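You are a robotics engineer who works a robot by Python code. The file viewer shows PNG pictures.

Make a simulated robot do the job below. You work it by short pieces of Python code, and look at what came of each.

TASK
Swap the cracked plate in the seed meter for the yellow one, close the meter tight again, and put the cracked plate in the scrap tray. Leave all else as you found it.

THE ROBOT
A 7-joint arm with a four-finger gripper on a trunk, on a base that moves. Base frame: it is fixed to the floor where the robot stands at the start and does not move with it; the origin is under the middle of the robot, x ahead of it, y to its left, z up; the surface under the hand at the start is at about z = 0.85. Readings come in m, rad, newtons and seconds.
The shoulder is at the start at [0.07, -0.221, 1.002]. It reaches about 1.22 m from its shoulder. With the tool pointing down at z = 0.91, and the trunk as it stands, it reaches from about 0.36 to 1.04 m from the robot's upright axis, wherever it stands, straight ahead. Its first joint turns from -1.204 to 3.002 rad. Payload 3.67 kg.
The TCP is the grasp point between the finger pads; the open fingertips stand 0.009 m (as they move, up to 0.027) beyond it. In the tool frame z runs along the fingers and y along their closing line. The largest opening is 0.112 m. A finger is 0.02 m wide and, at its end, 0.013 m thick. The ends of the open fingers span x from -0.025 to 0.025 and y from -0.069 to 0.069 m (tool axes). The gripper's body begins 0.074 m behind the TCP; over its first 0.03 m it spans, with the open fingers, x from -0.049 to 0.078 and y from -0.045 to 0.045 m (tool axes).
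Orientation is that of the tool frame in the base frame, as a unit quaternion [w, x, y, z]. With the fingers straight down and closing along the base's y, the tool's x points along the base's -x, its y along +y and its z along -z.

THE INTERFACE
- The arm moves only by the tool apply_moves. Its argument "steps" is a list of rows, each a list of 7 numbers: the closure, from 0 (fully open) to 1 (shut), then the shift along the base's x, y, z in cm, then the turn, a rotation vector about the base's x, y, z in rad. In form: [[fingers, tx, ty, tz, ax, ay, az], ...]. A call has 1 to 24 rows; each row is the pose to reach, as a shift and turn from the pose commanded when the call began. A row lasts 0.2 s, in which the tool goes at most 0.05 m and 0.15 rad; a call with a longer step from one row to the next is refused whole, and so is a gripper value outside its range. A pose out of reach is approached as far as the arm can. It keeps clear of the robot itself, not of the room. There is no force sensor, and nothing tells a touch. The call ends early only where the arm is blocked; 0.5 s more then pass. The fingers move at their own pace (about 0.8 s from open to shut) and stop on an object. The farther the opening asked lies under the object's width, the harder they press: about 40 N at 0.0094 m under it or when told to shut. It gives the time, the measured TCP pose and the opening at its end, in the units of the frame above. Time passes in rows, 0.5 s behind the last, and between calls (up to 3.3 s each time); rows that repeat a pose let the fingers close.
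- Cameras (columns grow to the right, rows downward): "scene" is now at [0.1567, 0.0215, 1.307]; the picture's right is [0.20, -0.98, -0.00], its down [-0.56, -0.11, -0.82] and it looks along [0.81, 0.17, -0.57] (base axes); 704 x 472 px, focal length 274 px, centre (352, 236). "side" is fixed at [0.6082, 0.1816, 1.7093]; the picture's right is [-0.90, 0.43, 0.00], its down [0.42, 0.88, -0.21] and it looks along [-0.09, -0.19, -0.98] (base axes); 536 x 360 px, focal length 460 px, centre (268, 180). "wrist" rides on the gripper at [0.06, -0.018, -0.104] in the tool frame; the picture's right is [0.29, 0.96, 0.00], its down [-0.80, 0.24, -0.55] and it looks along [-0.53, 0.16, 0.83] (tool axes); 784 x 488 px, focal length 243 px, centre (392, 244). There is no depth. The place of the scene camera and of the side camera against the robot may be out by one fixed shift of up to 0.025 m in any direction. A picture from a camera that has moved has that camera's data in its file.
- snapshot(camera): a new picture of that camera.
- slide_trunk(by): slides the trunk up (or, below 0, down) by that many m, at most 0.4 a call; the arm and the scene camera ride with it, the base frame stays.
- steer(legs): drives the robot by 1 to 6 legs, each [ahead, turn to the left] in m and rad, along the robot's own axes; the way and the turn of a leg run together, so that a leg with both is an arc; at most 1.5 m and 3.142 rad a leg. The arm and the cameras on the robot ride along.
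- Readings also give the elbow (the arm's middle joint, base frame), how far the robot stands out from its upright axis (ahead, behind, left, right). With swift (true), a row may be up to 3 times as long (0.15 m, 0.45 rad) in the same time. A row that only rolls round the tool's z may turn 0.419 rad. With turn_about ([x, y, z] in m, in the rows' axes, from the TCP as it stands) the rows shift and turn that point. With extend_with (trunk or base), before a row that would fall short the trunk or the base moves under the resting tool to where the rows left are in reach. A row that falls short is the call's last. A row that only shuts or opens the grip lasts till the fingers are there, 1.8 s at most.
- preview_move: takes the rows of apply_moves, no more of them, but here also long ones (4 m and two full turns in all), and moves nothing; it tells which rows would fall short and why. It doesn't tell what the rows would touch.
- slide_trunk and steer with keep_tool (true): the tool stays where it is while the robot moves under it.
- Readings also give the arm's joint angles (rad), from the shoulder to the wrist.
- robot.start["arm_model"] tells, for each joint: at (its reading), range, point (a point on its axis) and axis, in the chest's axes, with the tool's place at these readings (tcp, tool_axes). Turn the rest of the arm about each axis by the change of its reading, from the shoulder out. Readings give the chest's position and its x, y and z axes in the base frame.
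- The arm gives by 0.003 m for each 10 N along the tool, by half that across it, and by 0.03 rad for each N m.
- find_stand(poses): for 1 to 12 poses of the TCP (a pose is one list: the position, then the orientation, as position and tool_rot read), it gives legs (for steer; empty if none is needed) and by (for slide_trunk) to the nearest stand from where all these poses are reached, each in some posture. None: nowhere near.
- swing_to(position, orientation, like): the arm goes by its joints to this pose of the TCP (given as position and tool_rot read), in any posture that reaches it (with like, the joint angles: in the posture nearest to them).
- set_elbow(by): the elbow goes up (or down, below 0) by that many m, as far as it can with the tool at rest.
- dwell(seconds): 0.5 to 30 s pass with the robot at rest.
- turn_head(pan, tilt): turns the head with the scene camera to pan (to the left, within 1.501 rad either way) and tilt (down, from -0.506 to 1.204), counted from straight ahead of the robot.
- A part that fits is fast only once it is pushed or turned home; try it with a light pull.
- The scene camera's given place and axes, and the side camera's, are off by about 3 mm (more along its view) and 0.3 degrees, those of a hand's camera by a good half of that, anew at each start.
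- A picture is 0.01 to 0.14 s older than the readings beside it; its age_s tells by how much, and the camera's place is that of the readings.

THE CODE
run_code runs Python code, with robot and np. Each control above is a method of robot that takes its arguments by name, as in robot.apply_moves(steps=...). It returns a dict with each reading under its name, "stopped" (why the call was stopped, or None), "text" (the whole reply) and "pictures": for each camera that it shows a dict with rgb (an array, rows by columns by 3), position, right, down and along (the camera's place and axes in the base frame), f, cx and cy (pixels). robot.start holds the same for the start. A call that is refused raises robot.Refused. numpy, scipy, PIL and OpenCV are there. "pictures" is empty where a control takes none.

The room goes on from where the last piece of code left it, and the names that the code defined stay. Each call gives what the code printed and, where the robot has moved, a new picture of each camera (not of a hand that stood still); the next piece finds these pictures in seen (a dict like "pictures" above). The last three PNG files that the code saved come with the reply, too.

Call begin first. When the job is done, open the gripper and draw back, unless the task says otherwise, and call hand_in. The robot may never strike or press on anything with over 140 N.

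Request:
begin()

```text
The code runs in /workdir/runs/start0.
t: 0.0
position: [0.6196, -0.2023, 1.0677]
tool_rot: [0.0, 0.0, 1.0, 0.0]
width: 0.112
joint angles: [2.958, 0.173, 0.173, 1.955, -0.23, -1.045, 0.258]
elbow: [0.1959, -0.3021, 1.5003]
trunk travel left (down, up): [-0.45, 0.39]
robot x, y, heading: [-0.0016, -0.0019, 0.001]
stands out: [0.68, 0.28, 0.3, 0.377]
chest position: [0.0002, -0.0004, 1.0011]
chest axes: [[1.0, 0.0, -0.0001], [0.0, 1.0, 0.0003], [0.0001, -0.0003, 1.0]]
head pan, tilt: [0.202, 0.606]
at 0 s; pictures: scene, wrist, side
```

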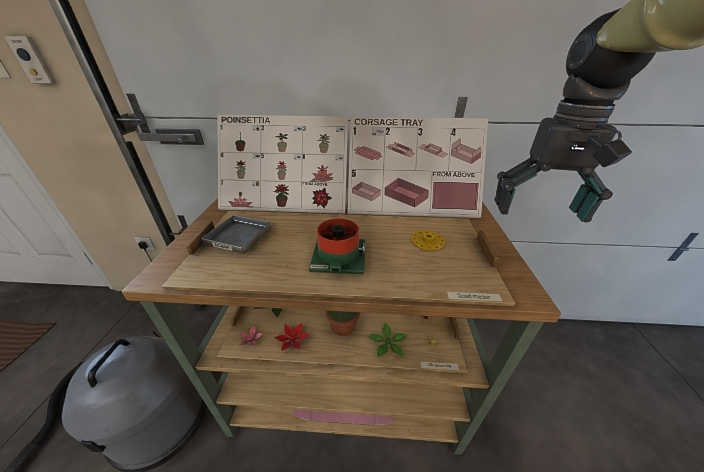

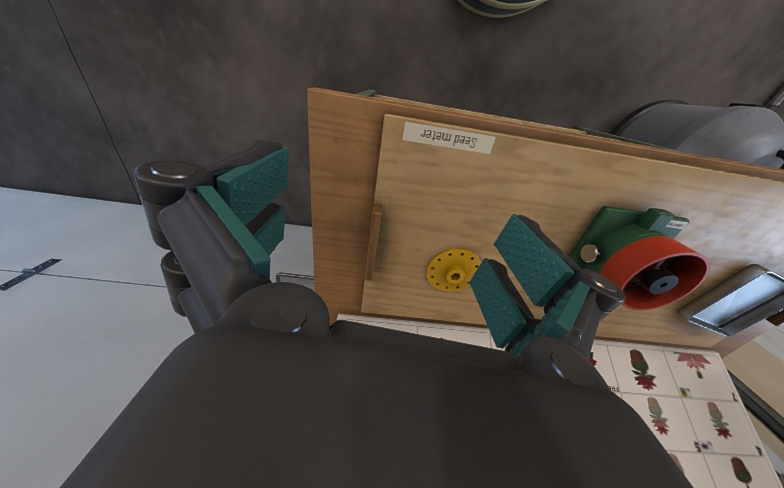

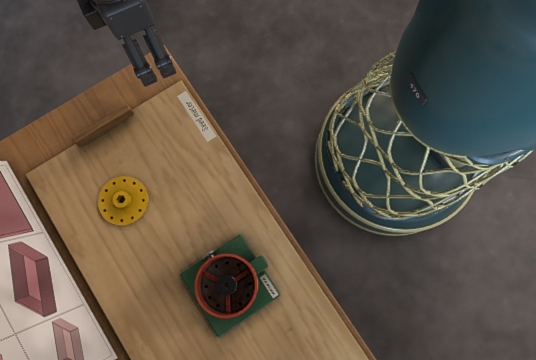

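```python
from PIL import Image
import cv2
print(robot.start.keys())
for k,v in robot.start.items():
    if k not in('pictures','text'): print(k,v)
P=robot.start['pictures']
for k,p in P.items():
    print(k,{a:b for a,b in p.items() if a!='rgb'})
def crop(p,x0,y0,x1,y1,s,name):
    im=p['rgb'] if isinstance(p,dict) else p
    Image.fromarray(np.asarray(im).astype(np.uint8)).crop((x0,y0,x1,y1)).resize((int((x1-x0)*s),int((y1-y0)*s)),Image.LANCZOS).save(name)
crop(P['scene'],180,190,520,320,4,'a.png')
crop(P['side'],160,210,310,350,6,'b.png')
crop(P['wrist'],540,180,784,350,5,'c.png')
```

```text
dict_keys(['stopped', 'text', 't', 'position', 'tool_rot', 'width', 'joint angles', 'elbow', 'trunk travel left (down, up)', 'robot x, y, heading', 'stands out', 'chest position', 'chest axes', 'head pan, tilt', 'pictures', 'arm_model'])
stopped None
t 0.0
position [0.6196, -0.2023, 1.0677]
tool_rot [0.0, 0.0, 1.0, 0.0]
width 0.112
joint angles [2.958, 0.173, 0.173, 1.955, -0.23, -1.045, 0.258]
elbow [0.1959, -0.3021, 1.5003]
trunk travel left (down, up) [-0.45, 0.39]
robot x, y, heading [-0.0016, -0.0019, 0.001]
stands out [0.68, 0.28, 0.3, 0.377]
chest position [0.0002, -0.0004, 1.0011]
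chest axes [[1.0, 0.0, -0.0001], [0.0, 1.0, 0.0003], [0.0001, -0.0003, 1.0]]
head pan, tilt [0.202, 0.606]
arm_model {'at': [2.95903, 0.17244, 0.17296, 1.95494, -0.23038, -1.04475, 0.25866], 'range': [[-1.15192, 2.96706], [-0.40143, 2.56563], [-2.56563, 2.56563], [0.03491, 2.51327], [-2.86234, 2.86234], [-2.00713, 2.00713], [-3.00197, 3.00197]], 'point': [[0.0699, -0.1359, 0.0001], [0.0699, -0.2212, 0.0002], [0.0978, -0.2479, 0.1513], [0.1985, -0.304, 0.4985], [0.3463, -0.2735, 0.4522], [0.6192, -0.2013, 0.2883], [0.6192, -0.2013, 0.2333]], 'axis': [[0.0, -1.0, 0.0003], [0.9834, -0.0001, -0.1815], [0.1788, -0.1713, 0.9689], [-0.1386, 0.9705, 0.1972], [0.8361, 0.2214, -0.502], [0.2561, -0.9666, 0.0003], [0.0003, -0.0002, -1.0]], 'slides': [False, False, False, False, False, False, False], 'tcp': [0.6192, -0.2013, 0.0668], 'tool_axes': [[-1.0, -0.0004, -0.0003], [-0.0004, 1.0, -0.0002], [0.0003, -0.0002, -1.0]]}
scene {'position': array([0.1567, 0.0215, 1.307 ]), 'right': array([ 2.014e-01, -9.795e-01, -3.000e-04]), 'down': array([-0.5573, -0.1143, -0.8224]), 'along': array([ 0.8055,  0.1658, -0.5689]), 'f': 273.8, 'cx': 352.0, 'cy': 236.0, 'age_s': 0.047}
wrist {'position': array([ 0.5594, -0.2202,  1.172 ]), 'right': array([-0.289 ,  0.9574,  0.    ]), 'down': array([0.797 , 0.2405, 0.5539]), 'along': array([ 0.5303,  0.16  , -0.8325]), 'f': 243.0, 'cx': 392.0, 'cy': 244.0, 'age_s': 0.04}
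side {'position': array([0.6082, 0.1816, 1.7093]), 'right': array([-0.9025,  0.4307,  0.    ]), 'down': array([ 0.4211,  0.8823, -0.2104]), 'along': array([-0.0906, -0.1899, -0.9776]), 'f': 459.8, 'cx': 268.0, 'cy': 180.0, 'age_s': 0.071}
at 0 s; pictures: a.png, b.png, c.png
```

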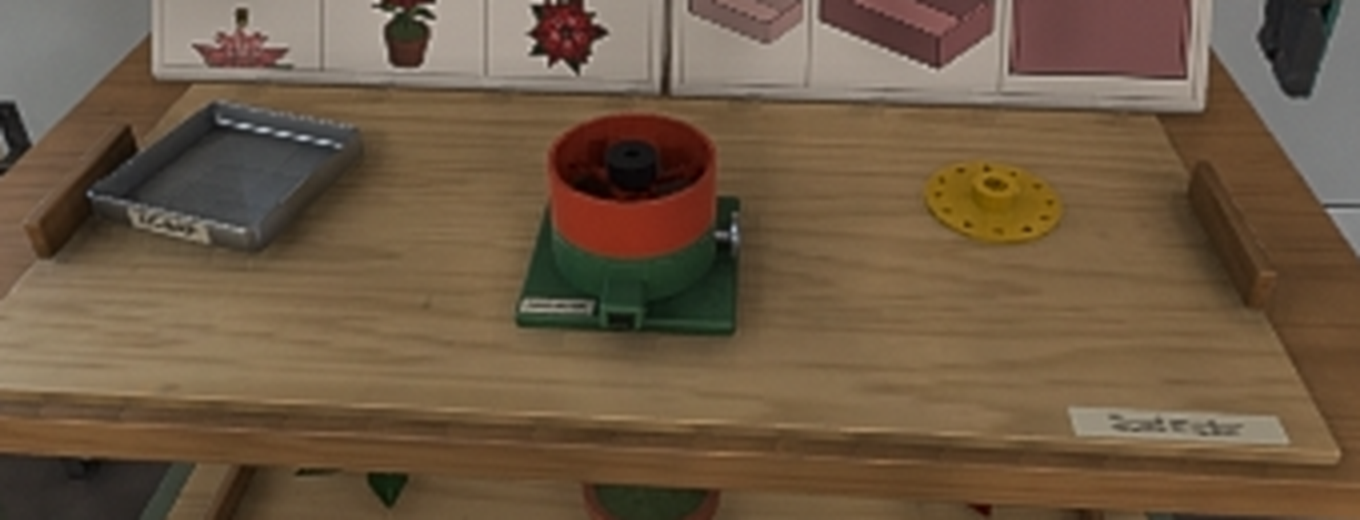

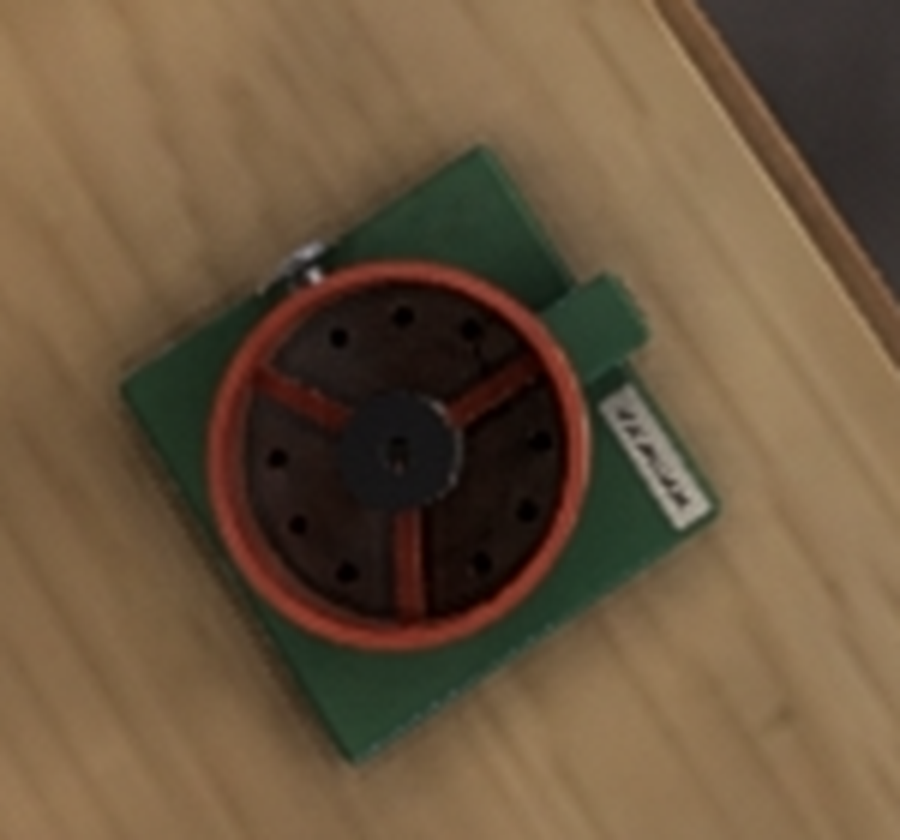

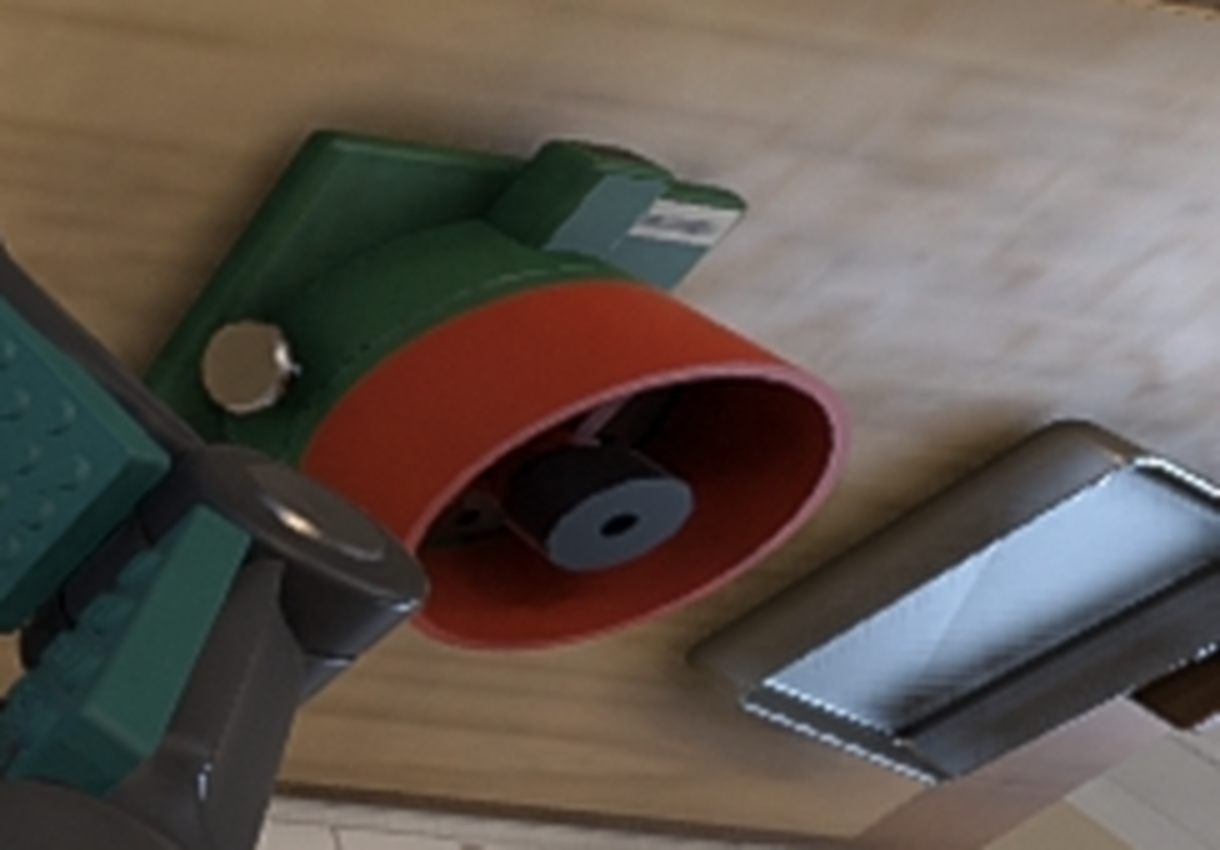

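```python
from scipy.spatial.transform import Rotation as R
def ray(p,u,v):
    d=np.array(p['along'])+np.array(p['right'])*(u-p['cx'])/p['f']+np.array(p['down'])*(v-p['cy'])/p['f']
    return np.array(p['position']),d/np.linalg.norm(d)
def onz(p,u,v,z):
    o,d=ray(p,u,v); return o+d*(z-o[2])/d[2]
def proj(p,X):
    d=np.asarray(X)-np.array(p['position'])
    z=d@np.array(p['along'])
    return np.stack([p['cx']+p['f']*(d@np.array(p['right']))/z,p['cy']+p['f']*(d@np.array(p['down']))/z],-1)
def tri(obs):
    A=np.zeros((3,3));b=np.zeros(3)
    for p,u,v in obs:
        o,d=ray(p,u,v);M=np.eye(3)-np.outer(d,d);A+=M;b+=M@o
    X=np.linalg.solve(A,b)
    return X,[np.round(proj(p,X)-[u,v],1) for p,u,v in obs]
np.set_printoptions(precision=4,suppress=True)
S0=P
print('knob',tri([(P['scene'],180+632/4,190+153/4),(P['side'],160+398/6,210+452/6),(P['wrist'],540+620/5,180+523/5)]))
print('knob sw',tri([(P['scene'],180+632/4,190+153/4),(P['wrist'],540+620/5,180+523/5)]))
print('yellow',tri([(P['scene'],180+995/4,190+184/4),(P['side'],121,200),(P['wrist'],456,275)]))
print('corner',tri([(P['scene'],180+735/4,190+325/4),(P['side'],160+484/6,210+148/6),(P['wrist'],540+318/5,180+133/5)]))
for n,(u,v) in dict(bl=(163,287),br=(514,304),tr=(470,219),tl=(228,211),tray=(237,233),tr1=(202,238),tr2=(245,249),tr3=(270,222),tr4=(234,216)).items():
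    print(n,onz(P['scene'],u,v,0.865))
```

```text
knob (array([0.6684, 0.1608, 0.9559]), [array([-0.4,  2.4]), array([ 2.1, -1.8]), array([-0.8,  7.2])])
knob sw (array([0.6625, 0.1566, 0.9594]), [array([0.7, 2.7]), array([3.5, 5.2])])
yellow (array([ 0.7791, -0.0561,  0.8909]), [array([-0.7,  1.6]), array([ 4.8, -0.9]), array([-3.6,  7. ])])
corner (array([0.6159, 0.0886, 0.8823]), [array([0.1, 2.4]), array([ 1.1, -1.6]), array([0.1, 6.2])])
bl [0.5012 0.524  0.865 ]
br [ 0.6061 -0.2312  0.865 ]
tr [ 0.9477 -0.1912  0.865 ]
tl [0.8418 0.5765 0.865 ]
tray [0.7308 0.4783 0.865 ]
tr1 [0.6882 0.561  0.865 ]
tr2 [0.666  0.4165 0.865 ]
tr3 [0.8059 0.4117 0.865 ]
tr4 [0.8165 0.5396 0.865 ]
at 0 s; pictures: none, as the robot has not moved
```

```python
def q2R(q): return R.from_quat([q[1],q[2],q[3],q[0]])
def R2q(r):
    x,y,z,w=r.as_quat(); return [w,x,y,z]
DOWN=q2R([0,0,1,0])
class St: pass
st=St(); st.p=np.array(robot.start['position']); st.r=q2R(robot.start['tool_rot']); st.g=0.0; st.last=robot.start
def rep(o):
    r=q2R(o['tool_rot'])
    e=(r*st.r.inv()).as_rotvec()
    print('t',o['t'],'pos',o['position'],'err(mm)',np.round((np.array(o['position'])-st.p)*1000,1),'roterr',np.round(e,3),'w',o['width'],'stopped',o['stopped'],'J',o['joint angles'])
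def rows_to(p,r,g,v,w,hold=0,n=None):
    dp=np.asarray(p)-st.p; dr=(r*st.r.inv()).as_rotvec()
    if n is None: n=int(max(1,np.ceil(np.linalg.norm(dp)/v-1e-6),np.ceil(np.linalg.norm(dr)/w-1e-6)))
    return n,dp,dr
def go(p=None,r=None,g=None,v=0.04,w=0.14,hold=0,quiet=False):
    p=st.p.copy() if p is None else np.array(p,float); r=st.r if r is None else r
    g=st.g if g is None else g
    n,dp,dr=rows_to(p,r,g,v,w)
    fr=[(i+1)/n for i in range(n)]+[1.0]*hold
    done=0.0
    while fr:
        ch,fr=fr[:24],fr[24:]
        rows=[[float(g)]+list(map(float,dp*(f-done)*100))+list(map(float,dr*(f-done))) for f in ch]
        o=robot.apply_moves(steps=rows)
        st.p=st.p+dp*(ch[-1]-done); st.r=R.from_rotvec(dr*(ch[-1]-done))*st.r; st.g=g; done=ch[-1]; st.last=o
        if o['stopped']:
            rep(o); print(o['text'])
            st.p=np.array(o['position']); st.r=q2R(o['tool_rot'])
            return o
    if not quiet: rep(o)
    return o
def yaw(a): return R.from_rotvec([0,0,a])*DOWN
V={}
def snap(name=None,cam='wrist'):
    o=robot.snapshot(camera=cam); p=o['pictures'][cam]
    if name: V[name]=p
    return p
o=go([0.62,0.0,1.12])
print(o['text']); print(o['pictures'].keys())
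V['w1']=o['pictures'].get('wrist') or snap()
o=go([0.62,0.16,1.10])
V['w2']=snap()
crop(V['w1'],400,100,784,400,3,'a.png')
crop(V['w2'],250,100,550,350,4,'b.png')
```

```text
t 1.7 pos [0.6165, 0.002, 1.1197] err(mm) [-3.5  2.  -0.3] roterr [-0.002  0.     0.   ] w 0.112 stopped None J [2.944, -0.042, 0.414, 1.796, -0.049, -1.15, 0.433]
t: 1.7
position: [0.6165, 0.002, 1.1197]
tool_rot: [0.0, 0.0, 1.0, -0.001]
width: 0.112
joint angles: [2.944, -0.042, 0.414, 1.796, -0.049, -1.15, 0.433]
elbow: [0.2055, -0.1835, 1.5064]
joints allow a turn about the tool's z of: [2.618, -4.363]
trunk travel left (down, up): [-0.45, 0.39]
robot x, y, heading: [-0.0016, -0.0019, 0.001]
stands out: [0.679, 0.28, 0.3, 0.3]
chest position: [0.0002, -0.0003, 1.0015]
chest axes: [[1.0, -0.0001, -0.0001], [0.0001, 1.0, 0.0002], [0.0001, -0.0002, 1.0]]
head pan, tilt: [0.202, 0.606]
dict_keys([])
t 3.2 pos [0.6162, 0.1632, 1.1012] err(mm) [-3.8  3.2  1.2] roterr [-0.004 -0.002  0.   ] w 0.112 stopped None J [2.8, -0.131, 0.663, 1.625, -0.122, -1.173, 0.716]
at 3 s; pictures: scene, wrist, side, a.png, b.png
```

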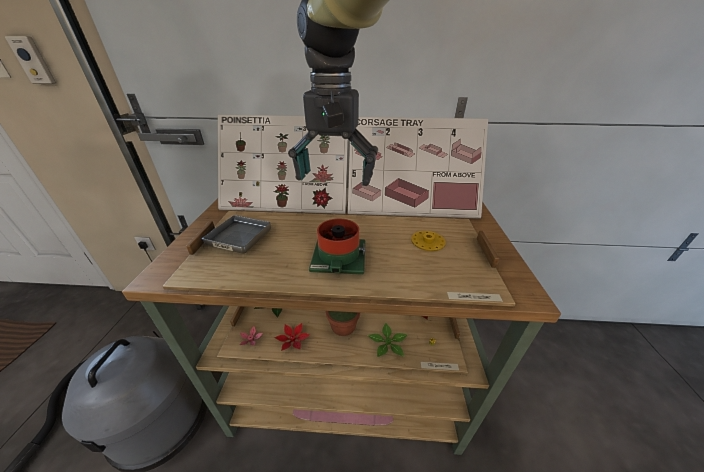

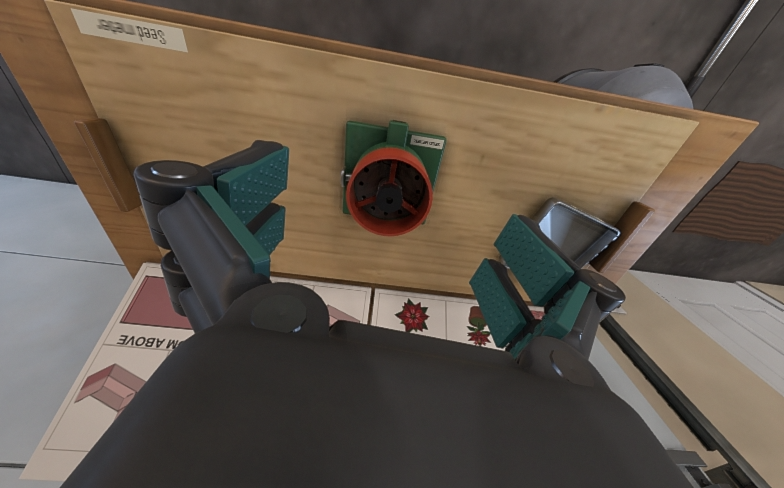

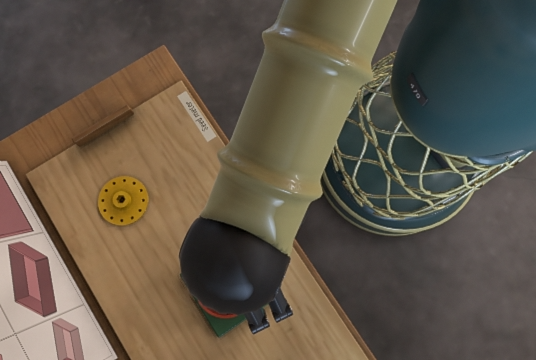

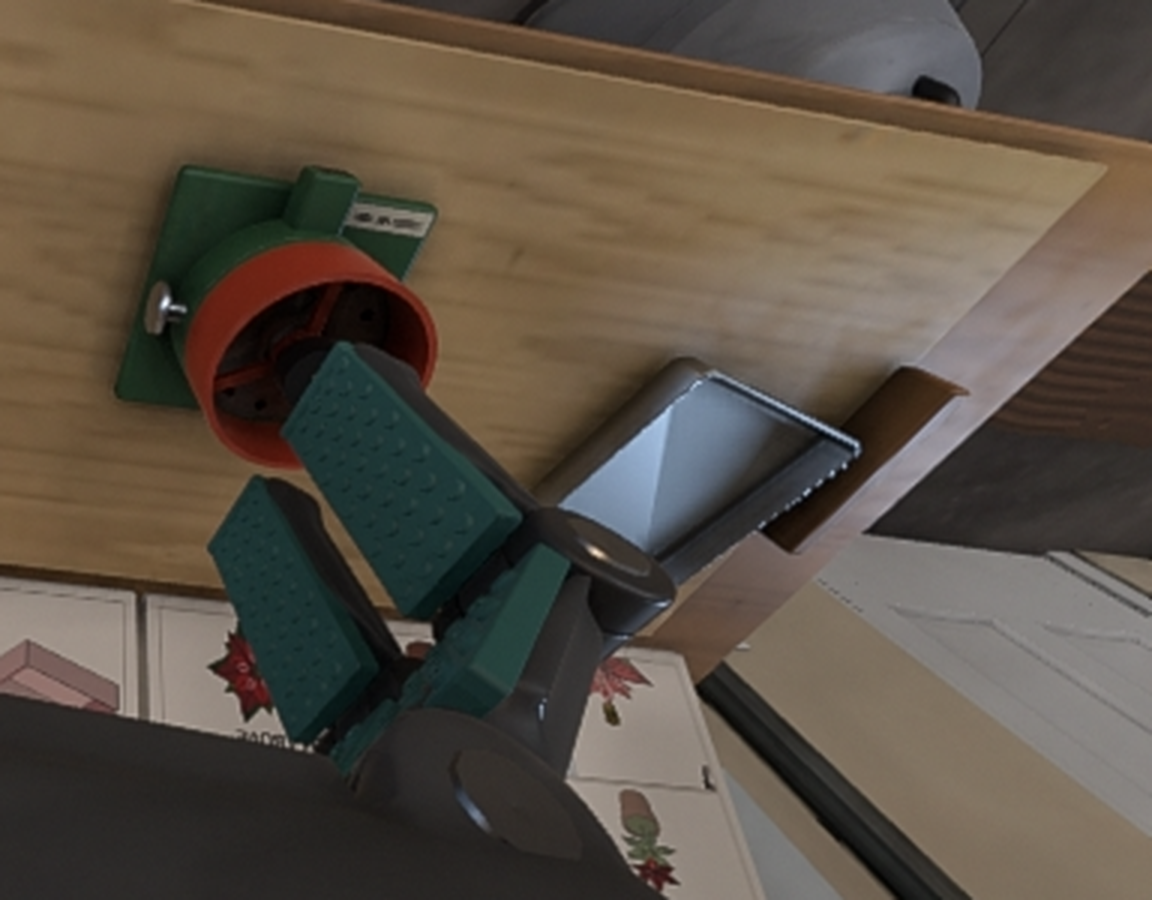

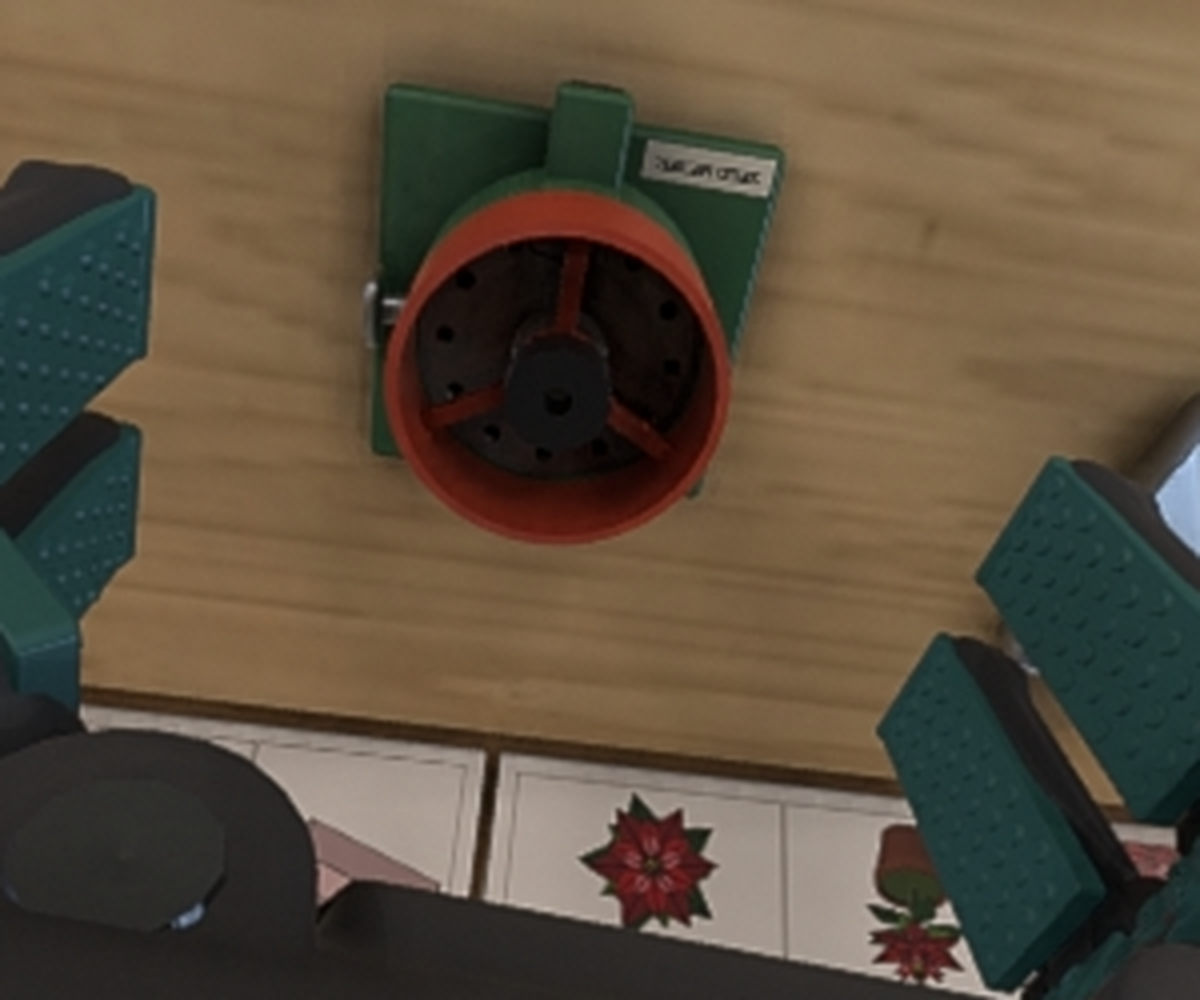

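```python
o=robot.dwell(seconds=1.0); rep(o)
V['w2']=snap()
o=go([0.67,0.16,1.04],hold=3); V['w3']=snap()
o=go([0.60,0.16,1.02],hold=3); V['w4']=snap()
for k in ['w3','w4']:
    print(V[k]['position'],proj(V[k],[0.665,0.158,0.955]))
def cropc(p,X,h,s,name,gamma=1.0):
    u,v=proj(p,X); x0,y0=int(u-h),int(v-h)
    im=(255*(p['rgb']/255.)**gamma).astype(np.uint8)
    crop(im,x0,y0,x0+2*h,y0+2*h,s,name); print(name,'origin',x0,y0,'scale',s)
cropc(V['w3'],[0.665,0.158,0.93],100,5,'a.png',0.6)
cropc(V['w4'],[0.665,0.158,0.93],100,5,'b.png',0.6)
cropc(V['w2'],[0.665,0.158,0.93],100,5,'c.png',0.6)
```

```text
t 4.2 pos [0.6164, 0.1635, 1.1009] err(mm) [-3.6  3.5  0.9] roterr [0. 0. 0.] w 0.112 stopped None J [2.8, -0.129, 0.665, 1.627, -0.12, -1.169, 0.714]
t 5.3 pos [0.6731, 0.1609, 1.0385] err(mm) [ 3.1  0.9 -1.5] roterr [0.    0.002 0.   ] w 0.112 stopped None J [2.679, -0.166, 0.606, 1.571, -0.15, -1.103, 0.681]
t 6.5 pos [0.6035, 0.1584, 1.0204] err(mm) [ 3.5 -1.6  0.4] roterr [0. 0. 0.] w 0.112 stopped None J [2.756, -0.136, 0.67, 1.752, -0.161, -1.011, 0.756]
[0.6144 0.1419 1.1432] [392.8601 165.8953]
[0.5443 0.1396 1.123 ] [371.6632 252.6857]
a.png origin 292 57 scale 5
b.png origin 273 137 scale 5
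c.png origin 276 91 scale 5
at 6 s; pictures: scene, wrist, side, a.png, b.png, c.png
```

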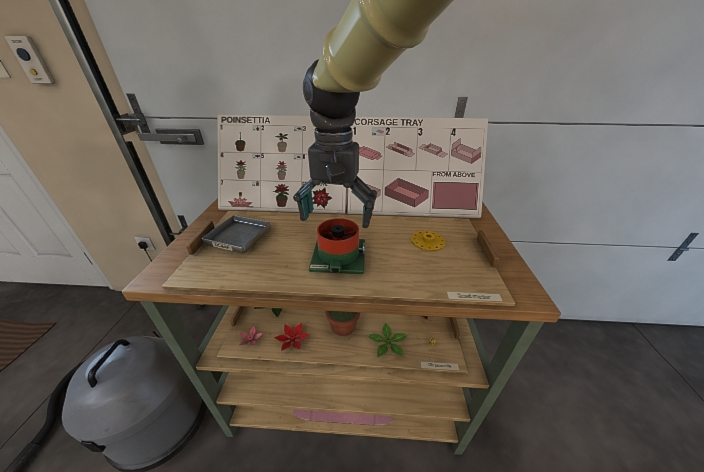

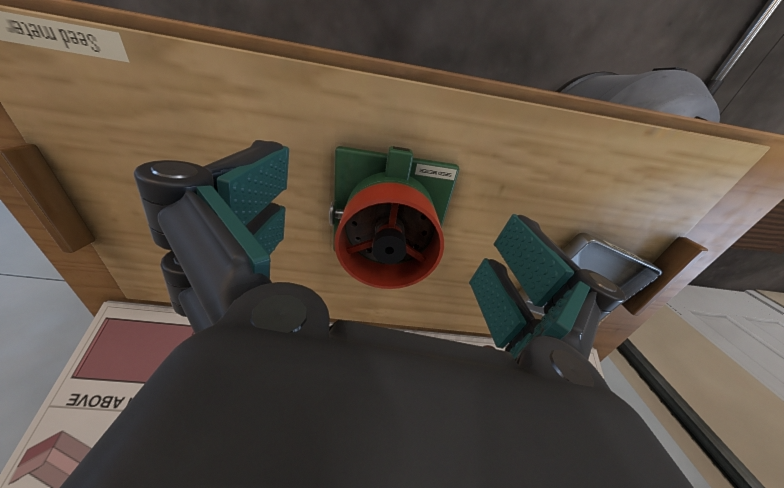

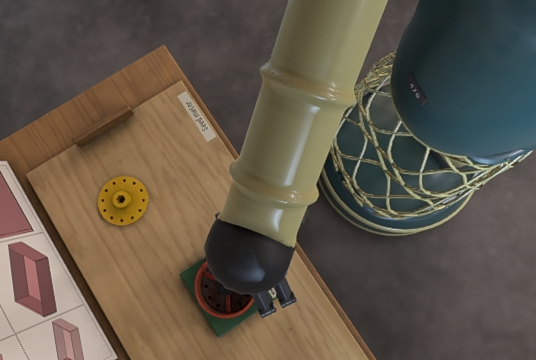

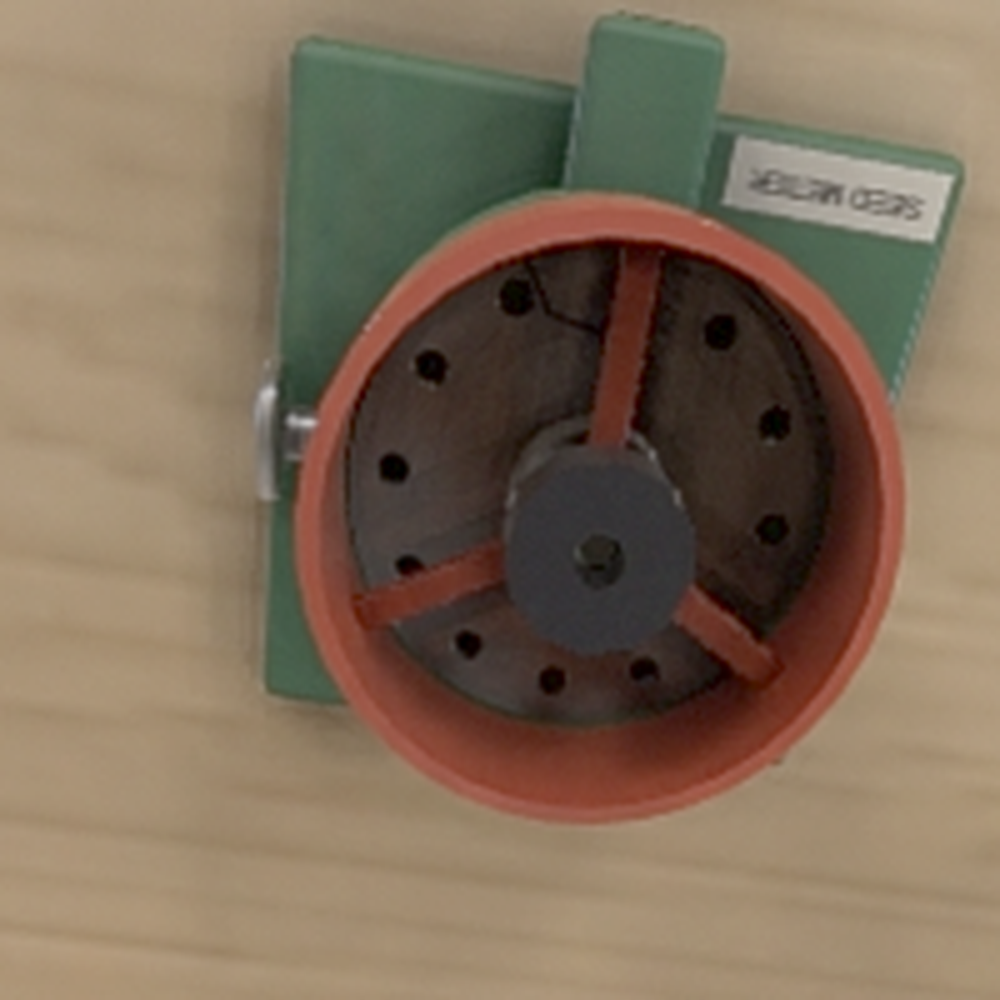

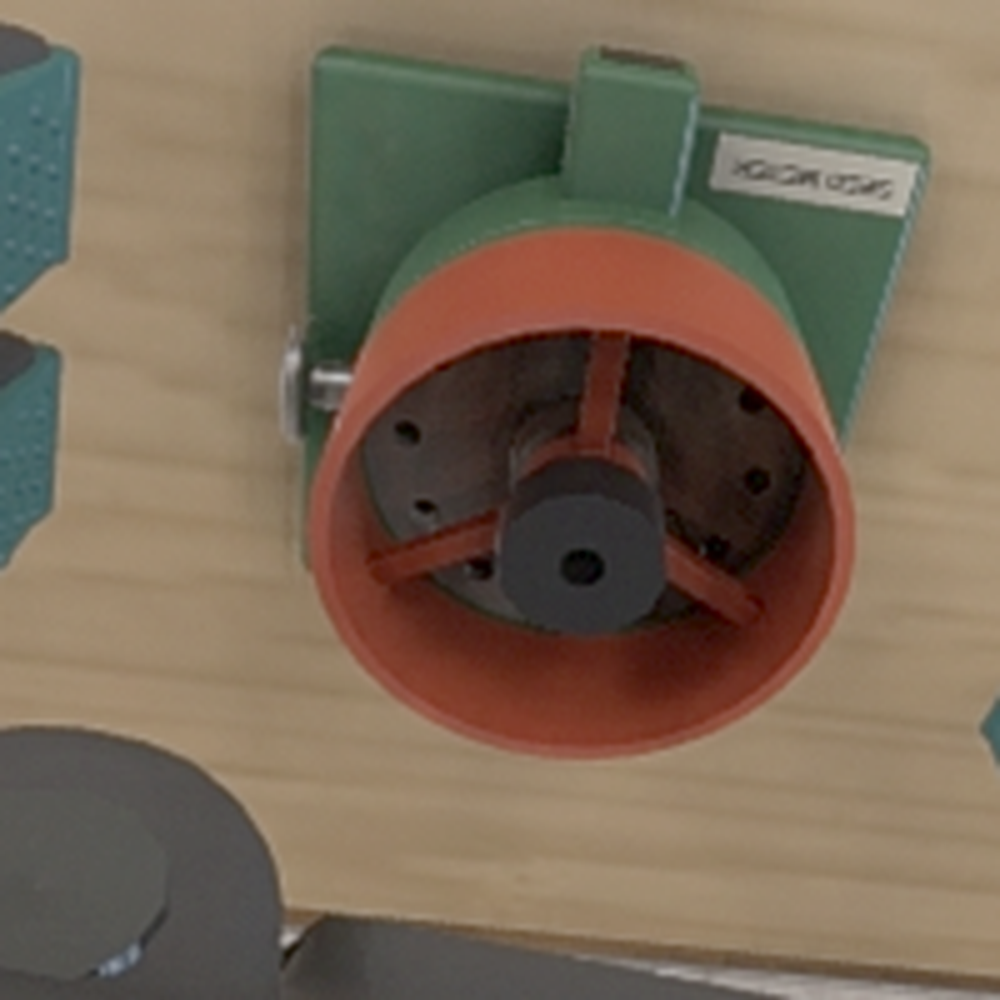

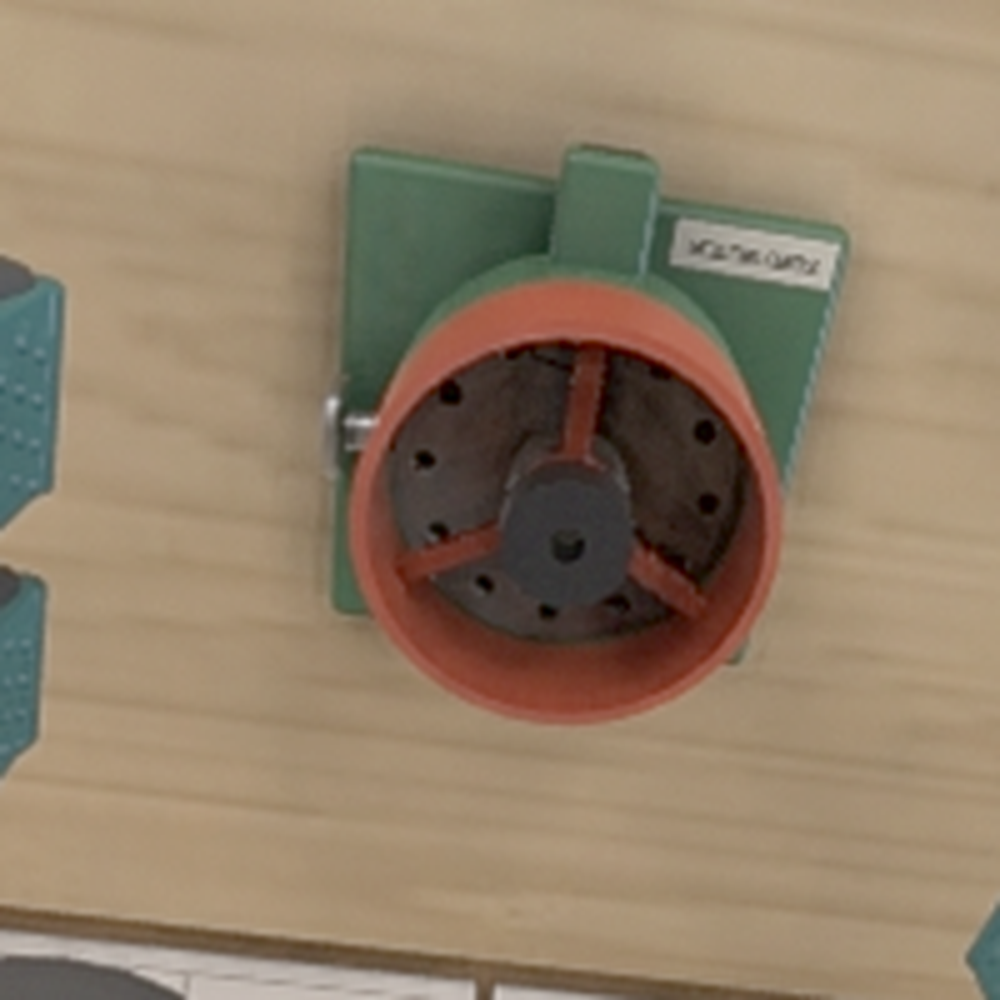

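```python
AM=robot.start['arm_model']
def fk(o):
    q=np.array(o['joint angles'])-np.array(AM['at'])
    Rm=np.eye(3); t=np.zeros(3)
    for i in range(7):
        a=np.array(AM['axis'][i]); a/=np.linalg.norm(a); pt=np.array(AM['point'][i])
        Ri=R.from_rotvec(a*q[i]).as_matrix()
        t=t+Rm@(pt-Ri@pt); Rm=Rm@Ri
    p=Rm@np.array(AM['tcp'])+t
    C=np.array(o['chest axes']).T
    return C@p+np.array(o['chest position']), C@Rm@np.array(AM['tool_axes']).T
print(fk(robot.start)[0],robot.start['position'])
print(fk(st.last)[0],st.last['position'],st.p)
for i in range(3):
    o=robot.snapshot(camera='wrist'); print(o.get('position'),o['pictures']['wrist']['position'],o['pictures']['wrist']['along'])
print(o['text'])
for k in ['w1','w2','w3','w4']: print(k,V[k]['position'],V[k]['along'],V[k]['right'])
print(tri([(V['w3'],292+598/5,57+558/5),(V['w4'],273+582/5,137+567/5),(V['w2'],276+568/5,91+546/5),(S0['wrist'],540+620/5,180+523/5)]))
print(tri([(V['w3'],292+297/5,57+40/5),(V['w4'],273+316/5,137+50/5),(V['w2'],276+353/5,91+150/5),(S0['wrist'],540+318/5,180+133/5),(V['w1'],400+183/3,100+167/3)]))
print(tri([(V['w3'],292+430/5,57+366/5),(V['w2'],276+450/5,91+392/5)]))
print(tri([(V['w3'],292+394/5,57+467/5),(V['w4'],273+406/5,137+432/5),(V['w2'],276+424/5,91+459/5)]))
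```

```text
[ 0.6194 -0.2017  1.0672] [0.6196, -0.2023, 1.0677]
[0.6024 0.1577 1.0199] [0.6035, 0.1584, 1.0204] [0.6  0.16 1.02]
None [0.5443 0.1396 1.123 ] [ 0.5309  0.1606 -0.8321]
None [0.5443 0.1396 1.123 ] [ 0.5309  0.1606 -0.8321]
None [0.5443 0.1396 1.123 ] [ 0.5309  0.1606 -0.8321]
taken
w1 [ 0.5569 -0.0166  1.2241] [ 0.5292  0.1585 -0.8336] [-0.2886  0.9575 -0.0012]
w2 [0.5572 0.1443 1.204 ] [ 0.5305  0.1595 -0.8325] [-0.2882  0.9576 -0.0002]
w3 [0.6144 0.1419 1.1432] [ 0.5294  0.1597 -0.8332] [-0.2873  0.9579  0.0012]
w4 [0.5443 0.1396 1.123 ] [ 0.5309  0.1606 -0.8321] [-0.2884  0.9575  0.0007]
(array([0.6658, 0.1742, 0.9431]), [array([-0.2, -0.2]), array([ 0.3, -0.6]), array([ 0.1, -0.4]), array([-0.2,  0.8])])
(array([0.6121, 0.1018, 0.8639]), [array([-0.5,  0. ]), array([ 0.4, -0.7]), array([ 0.5, -0.1]), array([0.4, 0.4]), array([-0.7,  0.2])])
(array([0.6521, 0.1398, 0.9034]), [array([-0.5, -0.2]), array([0.4, 0.1])])
(array([0.6706, 0.1376, 0.9042]), [array([-0.7, -0.4]), array([ 0.2, -0.1]), array([0.4, 0.4])])
at 6 s; pictures: none, as the robot has not moved
```

```python
from scipy.optimize import least_squares
from PIL import ImageDraw
def circ(c,r,n=90):
    a=np.linspace(0,2*np.pi,n+1); return np.stack([c[0]+r*np.cos(a),c[1]+r*np.sin(a),np.full(n+1,c[2])],1)
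def fitcirc(obs,x0):
    def res(x):
        out=[]
        for p,pts in obs:
            for u,v in pts:
                X=onz(p,u,v,x[2]); out.append((np.hypot(X[0]-x[0],X[1]-x[1])-x[3])*1000)
        return out
    s=least_squares(res,x0,x_scale=0.01); return s.x,np.round(s.fun,1)
def cp(x0,y0,s,pts): return [(x0+a/s,y0+b/s) for a,b in pts]
rim=[(V['w3'],cp(292,57,5,[(297,520),(905,520),(590,824),(400,745),(800,735)])),
     (V['w4'],cp(273,137,5,[(311,530),(856,535),(585,760),(400,690),(780,683)])),
     (V['w2'],cp(276,91,5,[(351,520),(783,525),(565,724),(420,665),(720,665)]))]
print(fitcirc(rim,[0.666,0.174,0.945,0.05]))
knob=[(V['w3'],cp(292,57,5,[(506,555),(695,560),(600,652)])),
     (V['w4'],cp(273,137,5,[(498,565),(666,570),(582,635),(585,494)])),
     (V['w2'],cp(276,91,5,[(500,543),(636,548),(566,607)]))]
print(fitcirc(knob,[0.666,0.174,0.945,0.015]))
print('spoke ends',tri([(V['w3'],292+362/5,57+612/5),(V['w4'],273+372/5,137+572/5),(V['w2'],276+402/5,91+570/5)]),
 tri([(V['w3'],292+770/5,57+672/5),(V['w4'],273+757/5,137+612/5),(V['w2'],276+700/5,91+607/5)]))
def over(p,X,h,s,name,curves=[],pts=[],gamma=0.6):
    u,v=proj(p,X); x0,y0=int(u-h),int(v-h)
    im=(255*(p['rgb']/255.)**gamma).astype(np.uint8)
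    I=Image.fromarray(im).crop((x0,y0,x0+2*h,y0+2*h)).resize((2*h*s,2*h*s),Image.LANCZOS)
    D=ImageDraw.Draw(I)
    cols=['cyan','magenta','lime','white','blue','yellow','orange']
    for i,c in enumerate(curves):
        uv=(proj(p,c)-[x0,y0])*s; D.line([tuple(a) for a in uv],fill=cols[i%7],width=1)
    for X in pts:
        a=(proj(p,X)-[x0,y0])*s; D.ellipse([a[0]-3,a[1]-3,a[0]+3,a[1]+3],outline='cyan')
    if name: I.save(name); print(name,'origin',x0,y0,'scale',s)
    return I
```

```text
(array([0.6661, 0.1745, 0.9405, 0.0496]), array([ 0. ,  0.7,  0.9, -1.1,  0.3,  0.1, -0.4,  1.1, -1.1, -1.1,  0.9,
       -0.3,  0.3, -0.1, -0.2]))
(array([0.666 , 0.1743, 0.9437, 0.0155]), array([-0.4,  0.4,  0.2, -0. , -0.6,  0. ,  0.1,  0.3,  0. , -0.1]))
spoke ends (array([0.6924, 0.1384, 0.9243]), [array([-0.7, -0.3]), array([0.7, 0.1]), array([-0.1,  0.1])]) (array([0.6817, 0.2155, 0.9219]), [array([-0.7, -0.9]), array([-0.8,  0.1]), array([1.1, 0.5])])
at 6 s; pictures: none, as the robot has not moved
```

```python
go([0.62,0.10,1.05])
o=go([0.72,-0.04,1.0],hold=2); V['y1']=snap()
o=go([0.80,-0.04,0.97],hold=2); V['y2']=snap()
o=go([0.75,-0.04,0.93],hold=2); V['y3']=snap()
Y=[0.78,-0.045,0.87]
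over(V['y1'],Y,70,7,'a.png',gamma=0.8);over(V['y2'],Y,70,7,'b.png',gamma=0.8);over(V['y3'],Y,100,5,'c.png',gamma=0.8);
```

```text
t 7.3 pos [0.6204, 0.1011, 1.0504] err(mm) [0.4 1.1 0.4] roterr [0.004 0.    0.002] w 0.112 stopped None J [2.777, -0.044, 0.625, 1.766, -0.199, -1.058, 0.703]
t 9.1 pos [0.7195, -0.0379, 1.0023] err(mm) [-0.5  2.1  2.3] roterr [-0.002  0.     0.   ] w 0.112 stopped None J [2.646, 0.082, 0.449, 1.714, -0.323, -1.025, 0.539]
t 10.3 pos [0.7959, -0.0391, 0.9754] err(mm) [-4.1  0.9  5.4] roterr [-0.002  0.002  0.   ] w 0.112 stopped None J [2.503, 0.058, 0.435, 1.525, -0.34, -1.066, 0.496]
t 11.3 pos [0.7496, -0.0395, 0.9321] err(mm) [-0.4  0.5  2.1] roterr [-0.002  0.     0.   ] w 0.112 stopped None J [2.539, 0.056, 0.419, 1.688, -0.346, -0.937, 0.534]
a.png origin 300 144 scale 7
b.png origin 319 80 scale 7
c.png origin 273 122 scale 5
at 11 s; pictures: scene, wrist, side, a.png, b.png, c.png
```

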